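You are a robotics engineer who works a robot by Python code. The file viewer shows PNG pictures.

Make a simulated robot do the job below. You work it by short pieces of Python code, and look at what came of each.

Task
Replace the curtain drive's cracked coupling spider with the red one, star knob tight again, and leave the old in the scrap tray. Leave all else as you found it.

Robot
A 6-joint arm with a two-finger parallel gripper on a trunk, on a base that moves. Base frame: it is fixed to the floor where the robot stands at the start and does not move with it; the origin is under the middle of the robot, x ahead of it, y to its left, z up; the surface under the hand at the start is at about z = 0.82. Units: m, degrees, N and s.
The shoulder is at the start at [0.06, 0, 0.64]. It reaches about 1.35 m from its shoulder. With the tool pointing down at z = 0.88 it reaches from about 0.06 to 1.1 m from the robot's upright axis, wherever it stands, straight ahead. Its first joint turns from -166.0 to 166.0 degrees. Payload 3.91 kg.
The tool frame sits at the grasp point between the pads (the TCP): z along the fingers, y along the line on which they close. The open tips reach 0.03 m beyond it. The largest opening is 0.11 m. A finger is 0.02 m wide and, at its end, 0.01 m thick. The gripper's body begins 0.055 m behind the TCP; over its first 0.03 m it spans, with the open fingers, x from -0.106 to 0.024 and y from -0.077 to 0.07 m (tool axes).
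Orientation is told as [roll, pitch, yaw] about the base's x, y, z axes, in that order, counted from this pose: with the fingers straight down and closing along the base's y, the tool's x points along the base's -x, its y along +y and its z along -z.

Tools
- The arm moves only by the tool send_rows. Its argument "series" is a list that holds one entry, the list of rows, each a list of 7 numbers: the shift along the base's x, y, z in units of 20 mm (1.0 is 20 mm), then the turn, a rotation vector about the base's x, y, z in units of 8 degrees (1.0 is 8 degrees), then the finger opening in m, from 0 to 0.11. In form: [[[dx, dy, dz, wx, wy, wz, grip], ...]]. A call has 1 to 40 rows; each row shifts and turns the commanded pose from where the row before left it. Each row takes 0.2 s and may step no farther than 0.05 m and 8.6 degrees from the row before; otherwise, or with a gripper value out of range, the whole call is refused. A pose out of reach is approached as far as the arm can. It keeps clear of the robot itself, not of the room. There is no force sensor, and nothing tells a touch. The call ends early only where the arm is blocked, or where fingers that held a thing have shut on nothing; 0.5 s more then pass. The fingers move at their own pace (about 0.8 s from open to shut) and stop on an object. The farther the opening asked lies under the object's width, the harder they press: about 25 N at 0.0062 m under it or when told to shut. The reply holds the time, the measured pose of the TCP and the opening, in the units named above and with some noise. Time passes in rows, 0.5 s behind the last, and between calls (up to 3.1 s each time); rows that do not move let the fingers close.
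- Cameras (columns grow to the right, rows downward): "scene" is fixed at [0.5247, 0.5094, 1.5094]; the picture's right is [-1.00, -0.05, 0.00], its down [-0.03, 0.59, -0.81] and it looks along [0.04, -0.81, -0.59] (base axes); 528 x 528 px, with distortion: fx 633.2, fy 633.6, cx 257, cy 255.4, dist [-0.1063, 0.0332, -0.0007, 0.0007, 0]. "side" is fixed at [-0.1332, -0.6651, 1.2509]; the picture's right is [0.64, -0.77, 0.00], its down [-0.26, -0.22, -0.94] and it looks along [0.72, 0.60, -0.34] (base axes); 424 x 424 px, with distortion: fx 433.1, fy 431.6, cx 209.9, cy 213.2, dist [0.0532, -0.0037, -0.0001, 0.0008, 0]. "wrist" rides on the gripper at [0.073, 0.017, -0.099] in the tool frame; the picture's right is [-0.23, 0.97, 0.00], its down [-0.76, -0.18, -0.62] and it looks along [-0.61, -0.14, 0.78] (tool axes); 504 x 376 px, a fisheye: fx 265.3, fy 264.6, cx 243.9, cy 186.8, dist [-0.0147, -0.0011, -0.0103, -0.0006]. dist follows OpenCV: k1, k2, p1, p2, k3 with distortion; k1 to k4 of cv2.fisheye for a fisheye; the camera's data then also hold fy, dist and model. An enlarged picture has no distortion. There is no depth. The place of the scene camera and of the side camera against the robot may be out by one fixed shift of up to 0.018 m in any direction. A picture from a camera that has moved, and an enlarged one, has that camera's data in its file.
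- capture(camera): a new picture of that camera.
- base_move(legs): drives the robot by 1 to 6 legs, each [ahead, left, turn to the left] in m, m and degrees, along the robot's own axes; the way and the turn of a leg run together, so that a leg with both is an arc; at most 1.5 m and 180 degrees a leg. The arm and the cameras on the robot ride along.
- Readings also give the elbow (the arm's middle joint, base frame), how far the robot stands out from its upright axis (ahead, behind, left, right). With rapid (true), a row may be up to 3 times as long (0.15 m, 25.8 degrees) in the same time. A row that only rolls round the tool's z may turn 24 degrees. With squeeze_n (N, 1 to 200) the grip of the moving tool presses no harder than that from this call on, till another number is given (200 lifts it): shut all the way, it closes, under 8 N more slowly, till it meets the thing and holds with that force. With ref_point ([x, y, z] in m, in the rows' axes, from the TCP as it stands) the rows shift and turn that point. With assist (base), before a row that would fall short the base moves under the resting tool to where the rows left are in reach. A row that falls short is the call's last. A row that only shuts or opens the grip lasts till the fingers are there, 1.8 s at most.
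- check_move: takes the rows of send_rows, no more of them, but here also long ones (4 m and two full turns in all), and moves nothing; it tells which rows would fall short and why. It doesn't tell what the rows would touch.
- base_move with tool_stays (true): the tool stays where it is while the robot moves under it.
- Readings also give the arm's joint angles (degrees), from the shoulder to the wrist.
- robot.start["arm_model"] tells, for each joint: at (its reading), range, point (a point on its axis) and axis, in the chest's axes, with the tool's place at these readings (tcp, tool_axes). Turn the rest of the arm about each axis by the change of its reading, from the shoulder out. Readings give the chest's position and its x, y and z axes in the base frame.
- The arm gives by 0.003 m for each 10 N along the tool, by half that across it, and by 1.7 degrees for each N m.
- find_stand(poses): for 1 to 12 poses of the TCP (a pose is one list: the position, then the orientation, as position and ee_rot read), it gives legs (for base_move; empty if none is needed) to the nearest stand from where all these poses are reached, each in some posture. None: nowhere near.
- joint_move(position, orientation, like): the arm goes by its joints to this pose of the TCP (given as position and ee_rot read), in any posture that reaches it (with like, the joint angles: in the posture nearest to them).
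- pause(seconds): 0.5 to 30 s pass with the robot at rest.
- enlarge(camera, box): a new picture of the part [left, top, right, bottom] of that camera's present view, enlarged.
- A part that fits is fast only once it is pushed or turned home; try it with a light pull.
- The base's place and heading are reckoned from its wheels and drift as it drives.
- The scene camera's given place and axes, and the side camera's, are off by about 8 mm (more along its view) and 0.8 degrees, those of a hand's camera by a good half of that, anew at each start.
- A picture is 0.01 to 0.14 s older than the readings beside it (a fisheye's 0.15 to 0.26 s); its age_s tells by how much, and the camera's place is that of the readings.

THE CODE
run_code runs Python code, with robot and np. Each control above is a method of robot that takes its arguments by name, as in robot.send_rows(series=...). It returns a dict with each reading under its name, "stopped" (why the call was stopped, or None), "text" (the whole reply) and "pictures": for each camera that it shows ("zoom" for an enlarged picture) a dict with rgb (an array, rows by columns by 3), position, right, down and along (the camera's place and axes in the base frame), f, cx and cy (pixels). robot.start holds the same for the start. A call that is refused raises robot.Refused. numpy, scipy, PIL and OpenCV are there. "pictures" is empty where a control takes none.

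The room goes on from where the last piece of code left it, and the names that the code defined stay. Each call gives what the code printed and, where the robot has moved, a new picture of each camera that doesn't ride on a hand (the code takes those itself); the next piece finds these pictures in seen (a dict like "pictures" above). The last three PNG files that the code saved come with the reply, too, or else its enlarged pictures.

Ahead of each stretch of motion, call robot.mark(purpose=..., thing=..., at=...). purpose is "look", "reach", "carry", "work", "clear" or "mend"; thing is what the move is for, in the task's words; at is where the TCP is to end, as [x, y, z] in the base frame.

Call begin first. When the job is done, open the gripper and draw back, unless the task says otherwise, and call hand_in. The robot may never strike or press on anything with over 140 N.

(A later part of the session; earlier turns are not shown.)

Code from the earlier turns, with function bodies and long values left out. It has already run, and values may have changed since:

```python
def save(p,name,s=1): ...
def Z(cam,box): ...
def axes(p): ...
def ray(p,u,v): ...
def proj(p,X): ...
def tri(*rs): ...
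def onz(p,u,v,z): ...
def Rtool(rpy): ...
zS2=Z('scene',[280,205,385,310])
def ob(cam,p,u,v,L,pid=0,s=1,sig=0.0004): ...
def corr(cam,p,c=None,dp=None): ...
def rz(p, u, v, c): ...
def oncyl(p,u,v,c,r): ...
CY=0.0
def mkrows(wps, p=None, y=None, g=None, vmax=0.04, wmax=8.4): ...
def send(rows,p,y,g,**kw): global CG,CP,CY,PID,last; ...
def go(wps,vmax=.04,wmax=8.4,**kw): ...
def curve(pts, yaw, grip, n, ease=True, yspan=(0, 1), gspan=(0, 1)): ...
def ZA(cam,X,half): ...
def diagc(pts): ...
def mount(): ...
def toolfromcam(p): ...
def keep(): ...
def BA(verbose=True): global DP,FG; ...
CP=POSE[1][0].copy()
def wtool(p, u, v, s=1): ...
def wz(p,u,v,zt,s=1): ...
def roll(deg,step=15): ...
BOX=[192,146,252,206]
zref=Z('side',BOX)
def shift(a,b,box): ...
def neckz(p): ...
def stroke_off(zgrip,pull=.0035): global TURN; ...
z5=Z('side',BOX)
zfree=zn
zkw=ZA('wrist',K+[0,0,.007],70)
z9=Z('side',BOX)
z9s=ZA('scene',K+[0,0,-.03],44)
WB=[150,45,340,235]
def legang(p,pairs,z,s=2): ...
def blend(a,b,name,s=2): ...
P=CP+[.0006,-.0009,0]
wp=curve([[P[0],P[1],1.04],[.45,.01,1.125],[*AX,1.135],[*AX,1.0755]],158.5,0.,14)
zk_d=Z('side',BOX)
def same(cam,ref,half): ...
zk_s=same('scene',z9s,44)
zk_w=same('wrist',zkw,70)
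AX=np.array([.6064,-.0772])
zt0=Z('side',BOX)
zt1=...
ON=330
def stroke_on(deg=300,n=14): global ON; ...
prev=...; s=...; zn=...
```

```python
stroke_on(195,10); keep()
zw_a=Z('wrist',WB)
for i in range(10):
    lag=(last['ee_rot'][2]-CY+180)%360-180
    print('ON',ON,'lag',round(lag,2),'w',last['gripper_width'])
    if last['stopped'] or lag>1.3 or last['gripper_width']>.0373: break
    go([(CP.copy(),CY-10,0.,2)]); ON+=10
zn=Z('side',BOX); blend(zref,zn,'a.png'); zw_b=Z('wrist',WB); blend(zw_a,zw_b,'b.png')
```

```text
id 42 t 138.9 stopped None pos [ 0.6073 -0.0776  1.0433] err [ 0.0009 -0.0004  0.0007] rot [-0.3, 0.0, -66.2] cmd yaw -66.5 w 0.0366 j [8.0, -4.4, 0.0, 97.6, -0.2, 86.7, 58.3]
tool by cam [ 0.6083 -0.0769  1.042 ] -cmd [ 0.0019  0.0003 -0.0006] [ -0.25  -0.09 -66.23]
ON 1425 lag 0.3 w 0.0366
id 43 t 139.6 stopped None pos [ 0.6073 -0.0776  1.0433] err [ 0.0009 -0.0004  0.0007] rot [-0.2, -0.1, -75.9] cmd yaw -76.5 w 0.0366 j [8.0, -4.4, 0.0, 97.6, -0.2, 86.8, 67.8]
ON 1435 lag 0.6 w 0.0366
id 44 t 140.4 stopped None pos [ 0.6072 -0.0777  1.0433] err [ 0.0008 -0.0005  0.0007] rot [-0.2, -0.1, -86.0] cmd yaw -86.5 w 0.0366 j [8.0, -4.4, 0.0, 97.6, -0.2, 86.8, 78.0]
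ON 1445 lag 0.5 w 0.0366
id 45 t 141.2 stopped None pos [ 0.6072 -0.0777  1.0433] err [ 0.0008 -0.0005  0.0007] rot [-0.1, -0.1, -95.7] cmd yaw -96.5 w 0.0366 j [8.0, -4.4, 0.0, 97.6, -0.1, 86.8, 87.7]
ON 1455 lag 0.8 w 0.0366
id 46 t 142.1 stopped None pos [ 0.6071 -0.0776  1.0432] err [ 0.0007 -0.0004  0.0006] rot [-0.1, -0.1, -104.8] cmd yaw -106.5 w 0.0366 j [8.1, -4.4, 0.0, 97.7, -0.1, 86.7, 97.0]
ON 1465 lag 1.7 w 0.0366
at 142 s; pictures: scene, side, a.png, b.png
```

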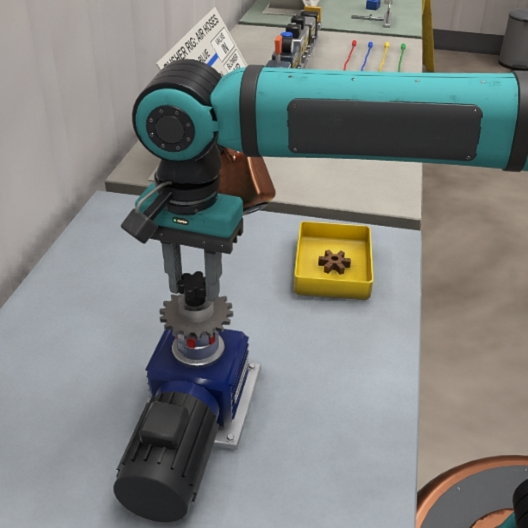

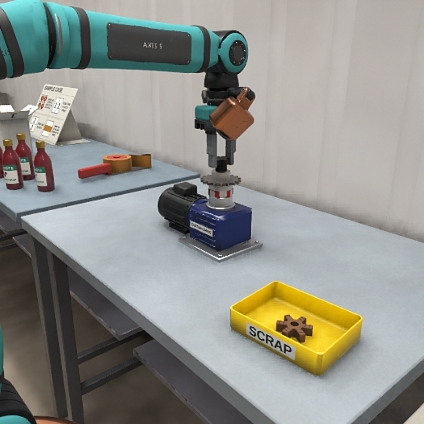

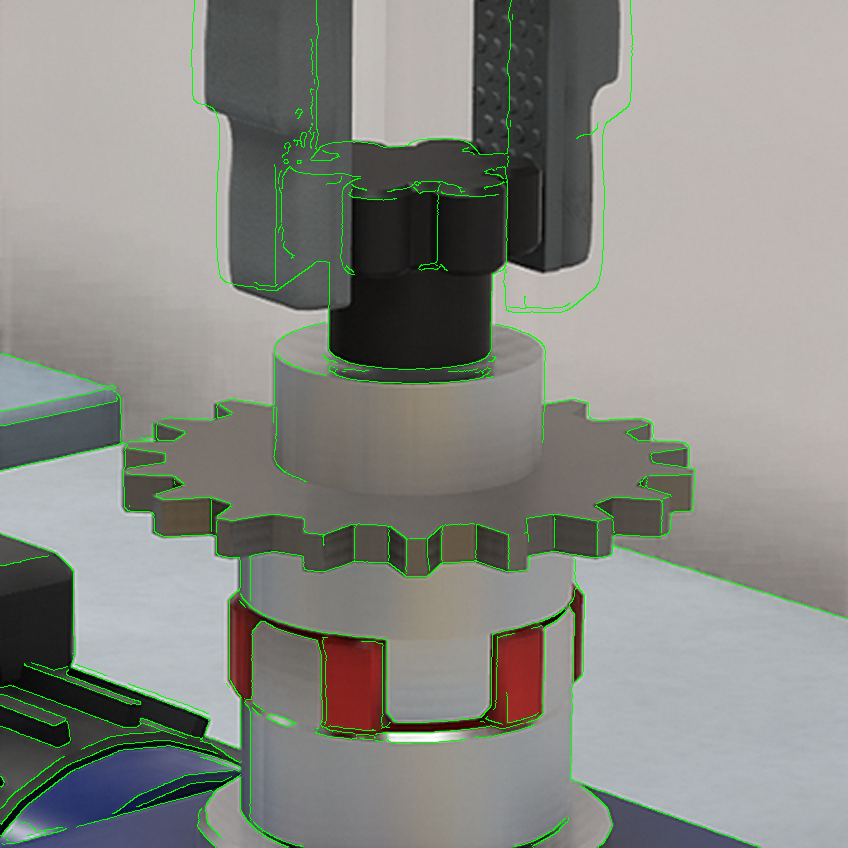

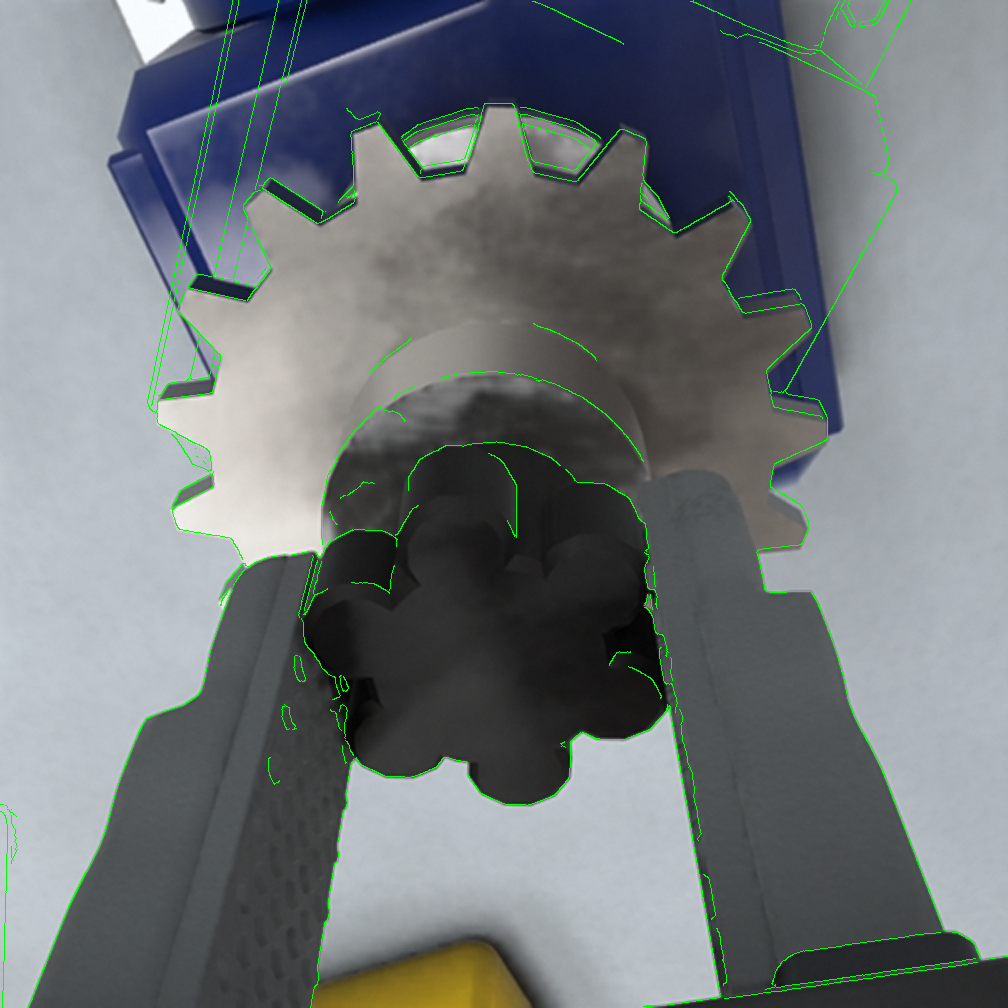

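```python
for i in range(4):
    y_before=last['ee_rot'][2]
    go([(CP.copy(),CY-5,0.,2)]); ON+=5
    lag=(last['ee_rot'][2]-CY+180)%360-180
    print('ON',ON,'lag',round(lag,2),'w',last['gripper_width'])
    if last['stopped'] or lag>2.8 or last['gripper_width']>.0372: break
zn2=Z('side',BOX); blend(zn,zn2,'a.png'); zw_c=Z('wrist',WB); blend(zw_b,zw_c,'b.png')
```

```text
id 47 t 142.9 stopped None pos [ 0.607  -0.0775  1.0432] err [ 0.0006 -0.0003  0.0006] rot [0.0, -0.2, -110.1] cmd yaw -111.5 w 0.0366 j [8.1, -4.5, 0.0, 97.7, -0.1, 86.6, 102.0]
ON 1470 lag 1.4 w 0.0366
id 48 t 143.8 stopped None pos [ 0.607  -0.0775  1.0431] err [ 0.0006 -0.0003  0.0005] rot [0.1, 0.0, -114.6] cmd yaw -116.5 w 0.0368 j [8.1, -4.5, 0.0, 97.8, 0.0, 86.4, 106.5]
ON 1475 lag 1.9 w 0.0368
id 49 t 144.5 stopped None pos [ 0.6074 -0.0783  1.0426] err [ 0.001  -0.0011  0.    ] rot [0.2, 0.1, -120.1] cmd yaw -121.5 w 0.0376 j [8.1, -4.6, 0.0, 97.8, 0.0, 86.3, 112.0]
ON 1480 lag 1.4 w 0.0376
at 145 s; pictures: scene, side, a.png, b.png
```

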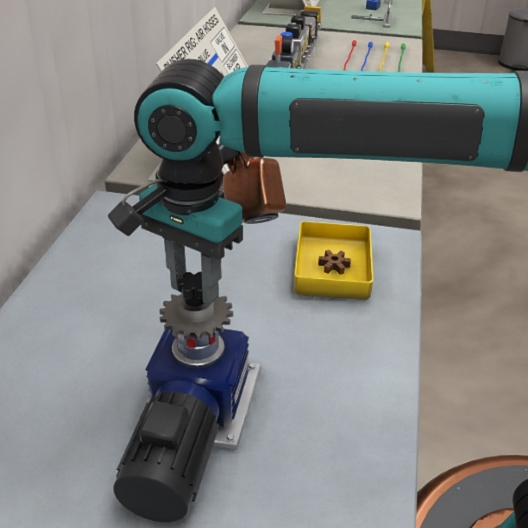

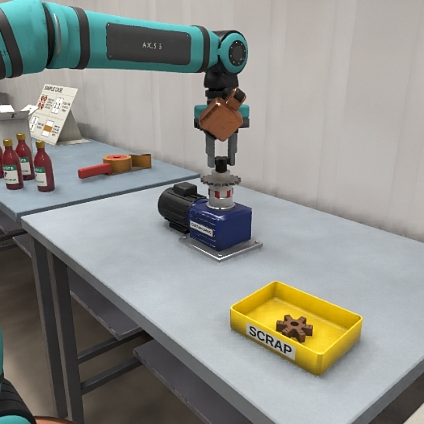

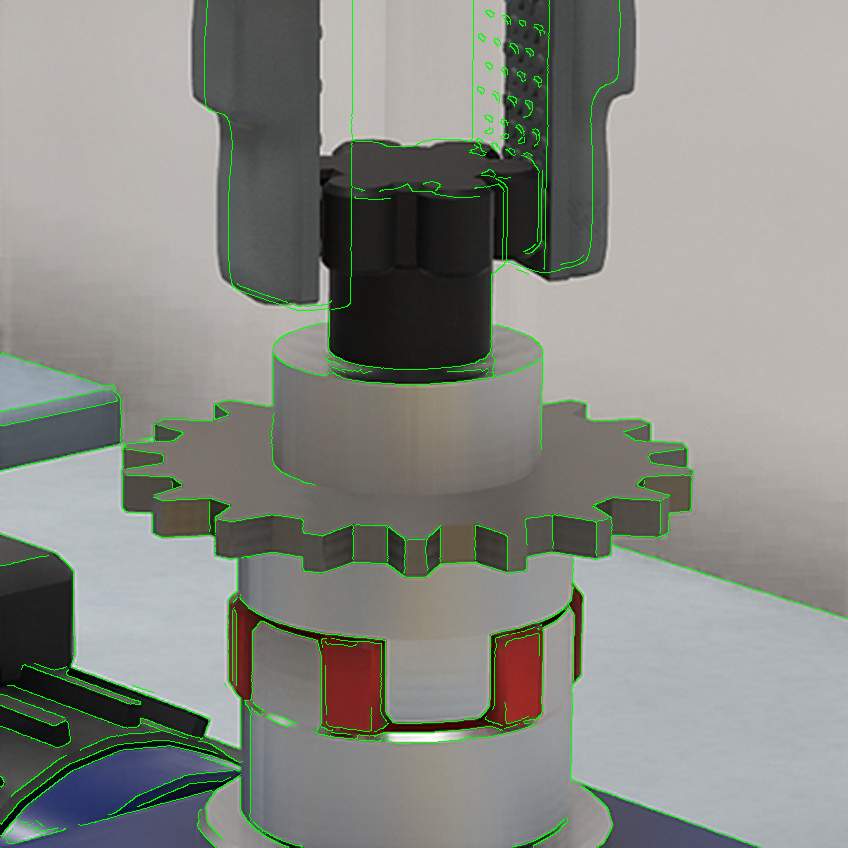

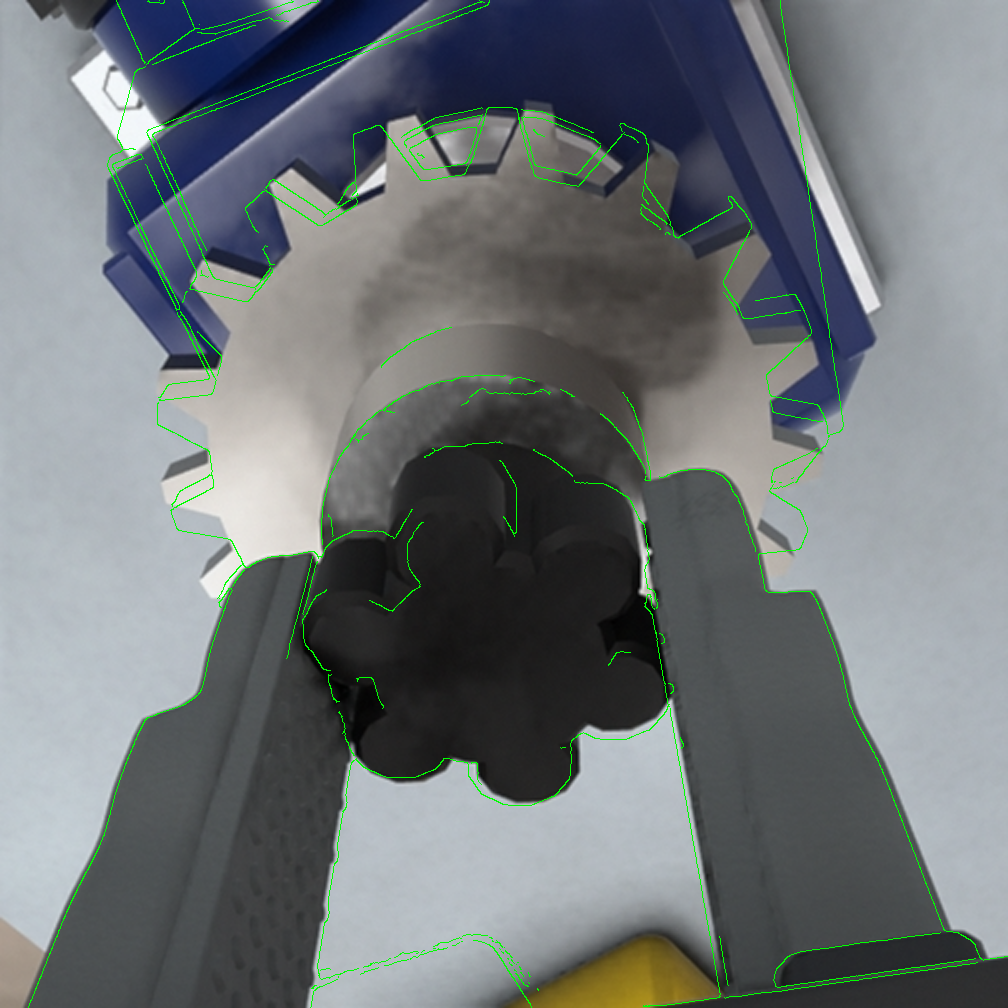

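```python
E=[float(AX[0]),float(AX[1]),1.20]
robot.mark(purpose='clear',thing='star knob',at=E)
r=go([(CP.copy(),CY,.066,1),(CP+[0,0,.015],CY,.072,1),(CP+[0,0,.045],CY,.085,1),(np.array(E)-[0,0,.015],CY,.11,3),(E,CY,.11,1)])
zf1=Z('side',BOX); save(zf1,'a.png',2); blend(zref,zf1,'b.png'); save(Z('scene',[140,205,390,455]),'c.png',2)
print('tray shift',shift(zS2,Z('scene',[280,205,385,310]),(60,340,480,490)))
```

```text
id 50 t 146.6 stopped None pos [ 0.6074 -0.0777  1.1999] err [ 0.001  -0.0005 -0.0001] rot [-0.1, -0.2, -121.2] cmd yaw -121.5 w 0.11 j [8.1, -1.8, 0.0, 78.4, -0.1, 103.5, 113.1]
tray shift (0.0, 0.75, 0.931)
at 147 s; pictures: scene, side, a.png, b.png, c.png
```

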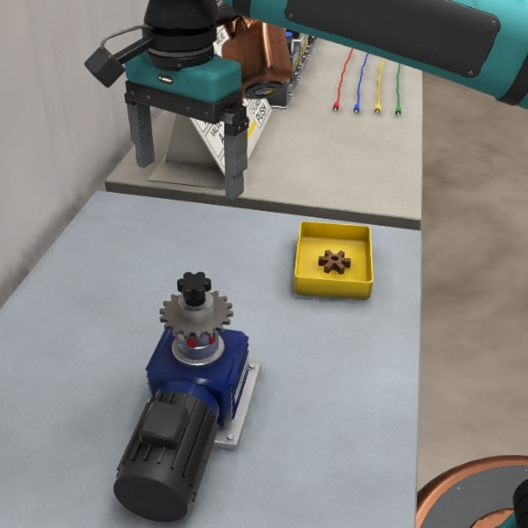

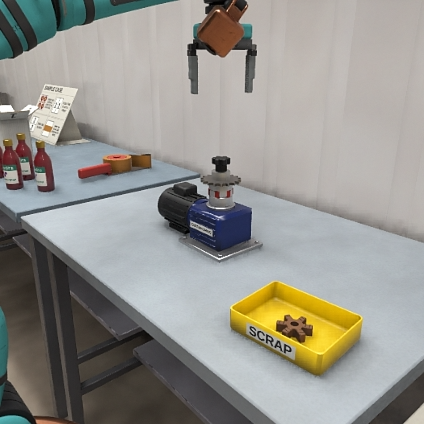

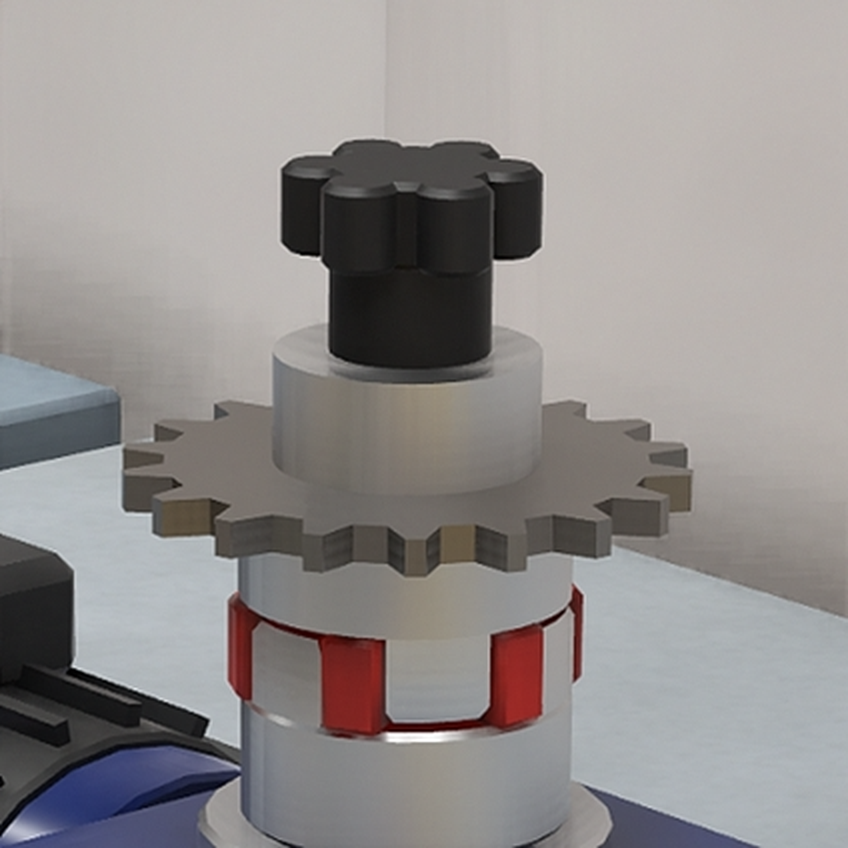

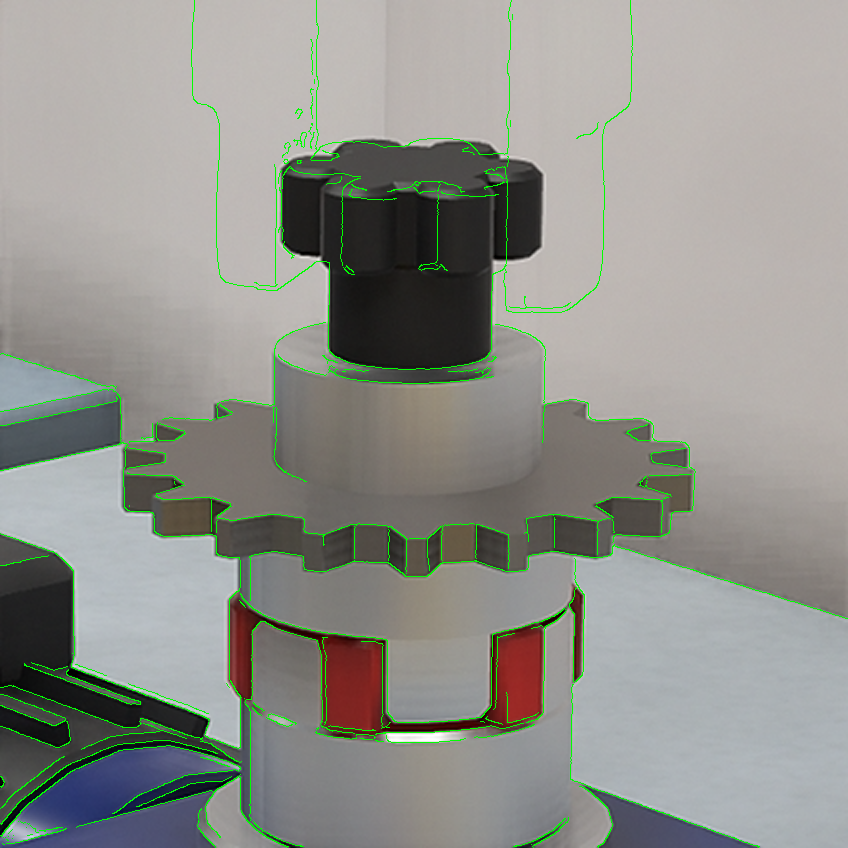

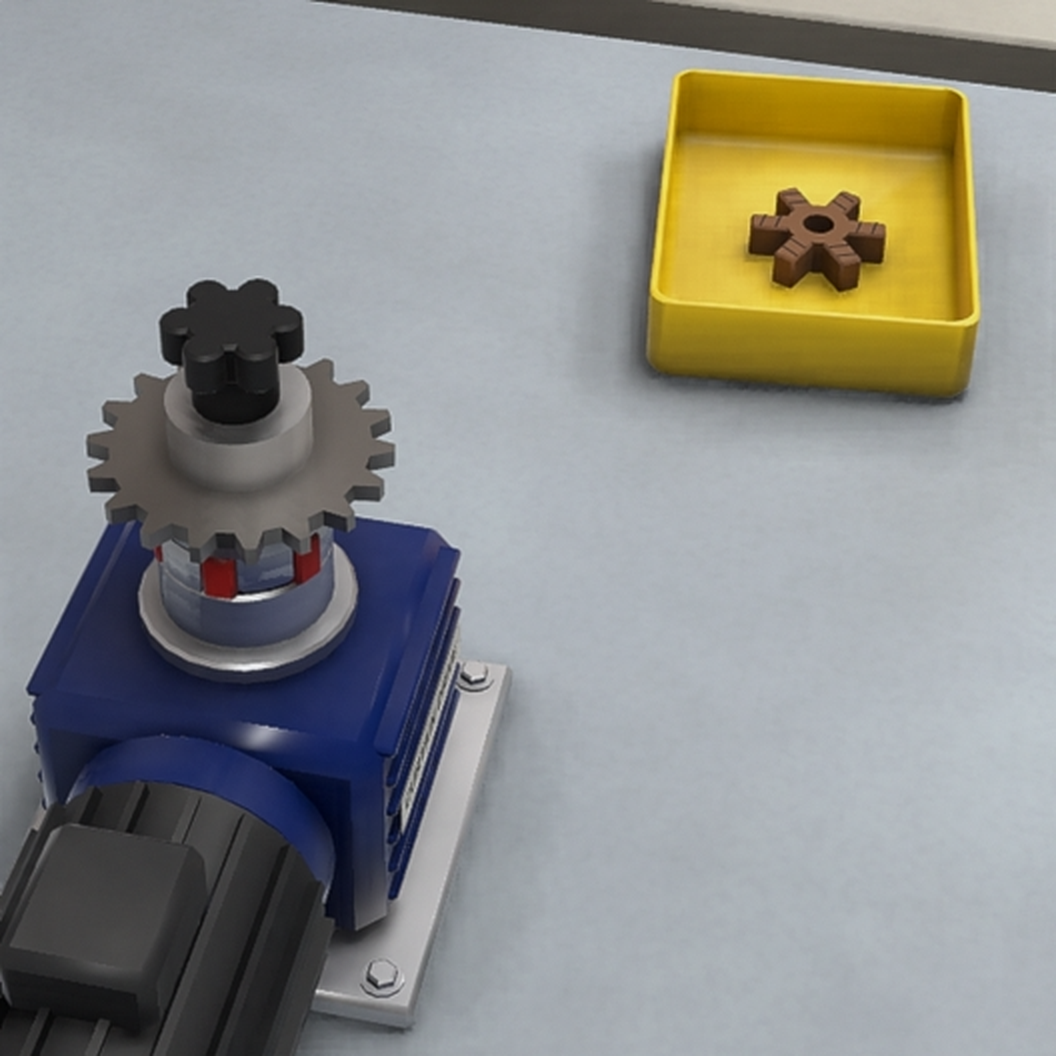

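Request:
hand_in()

```text
Handed in.
```

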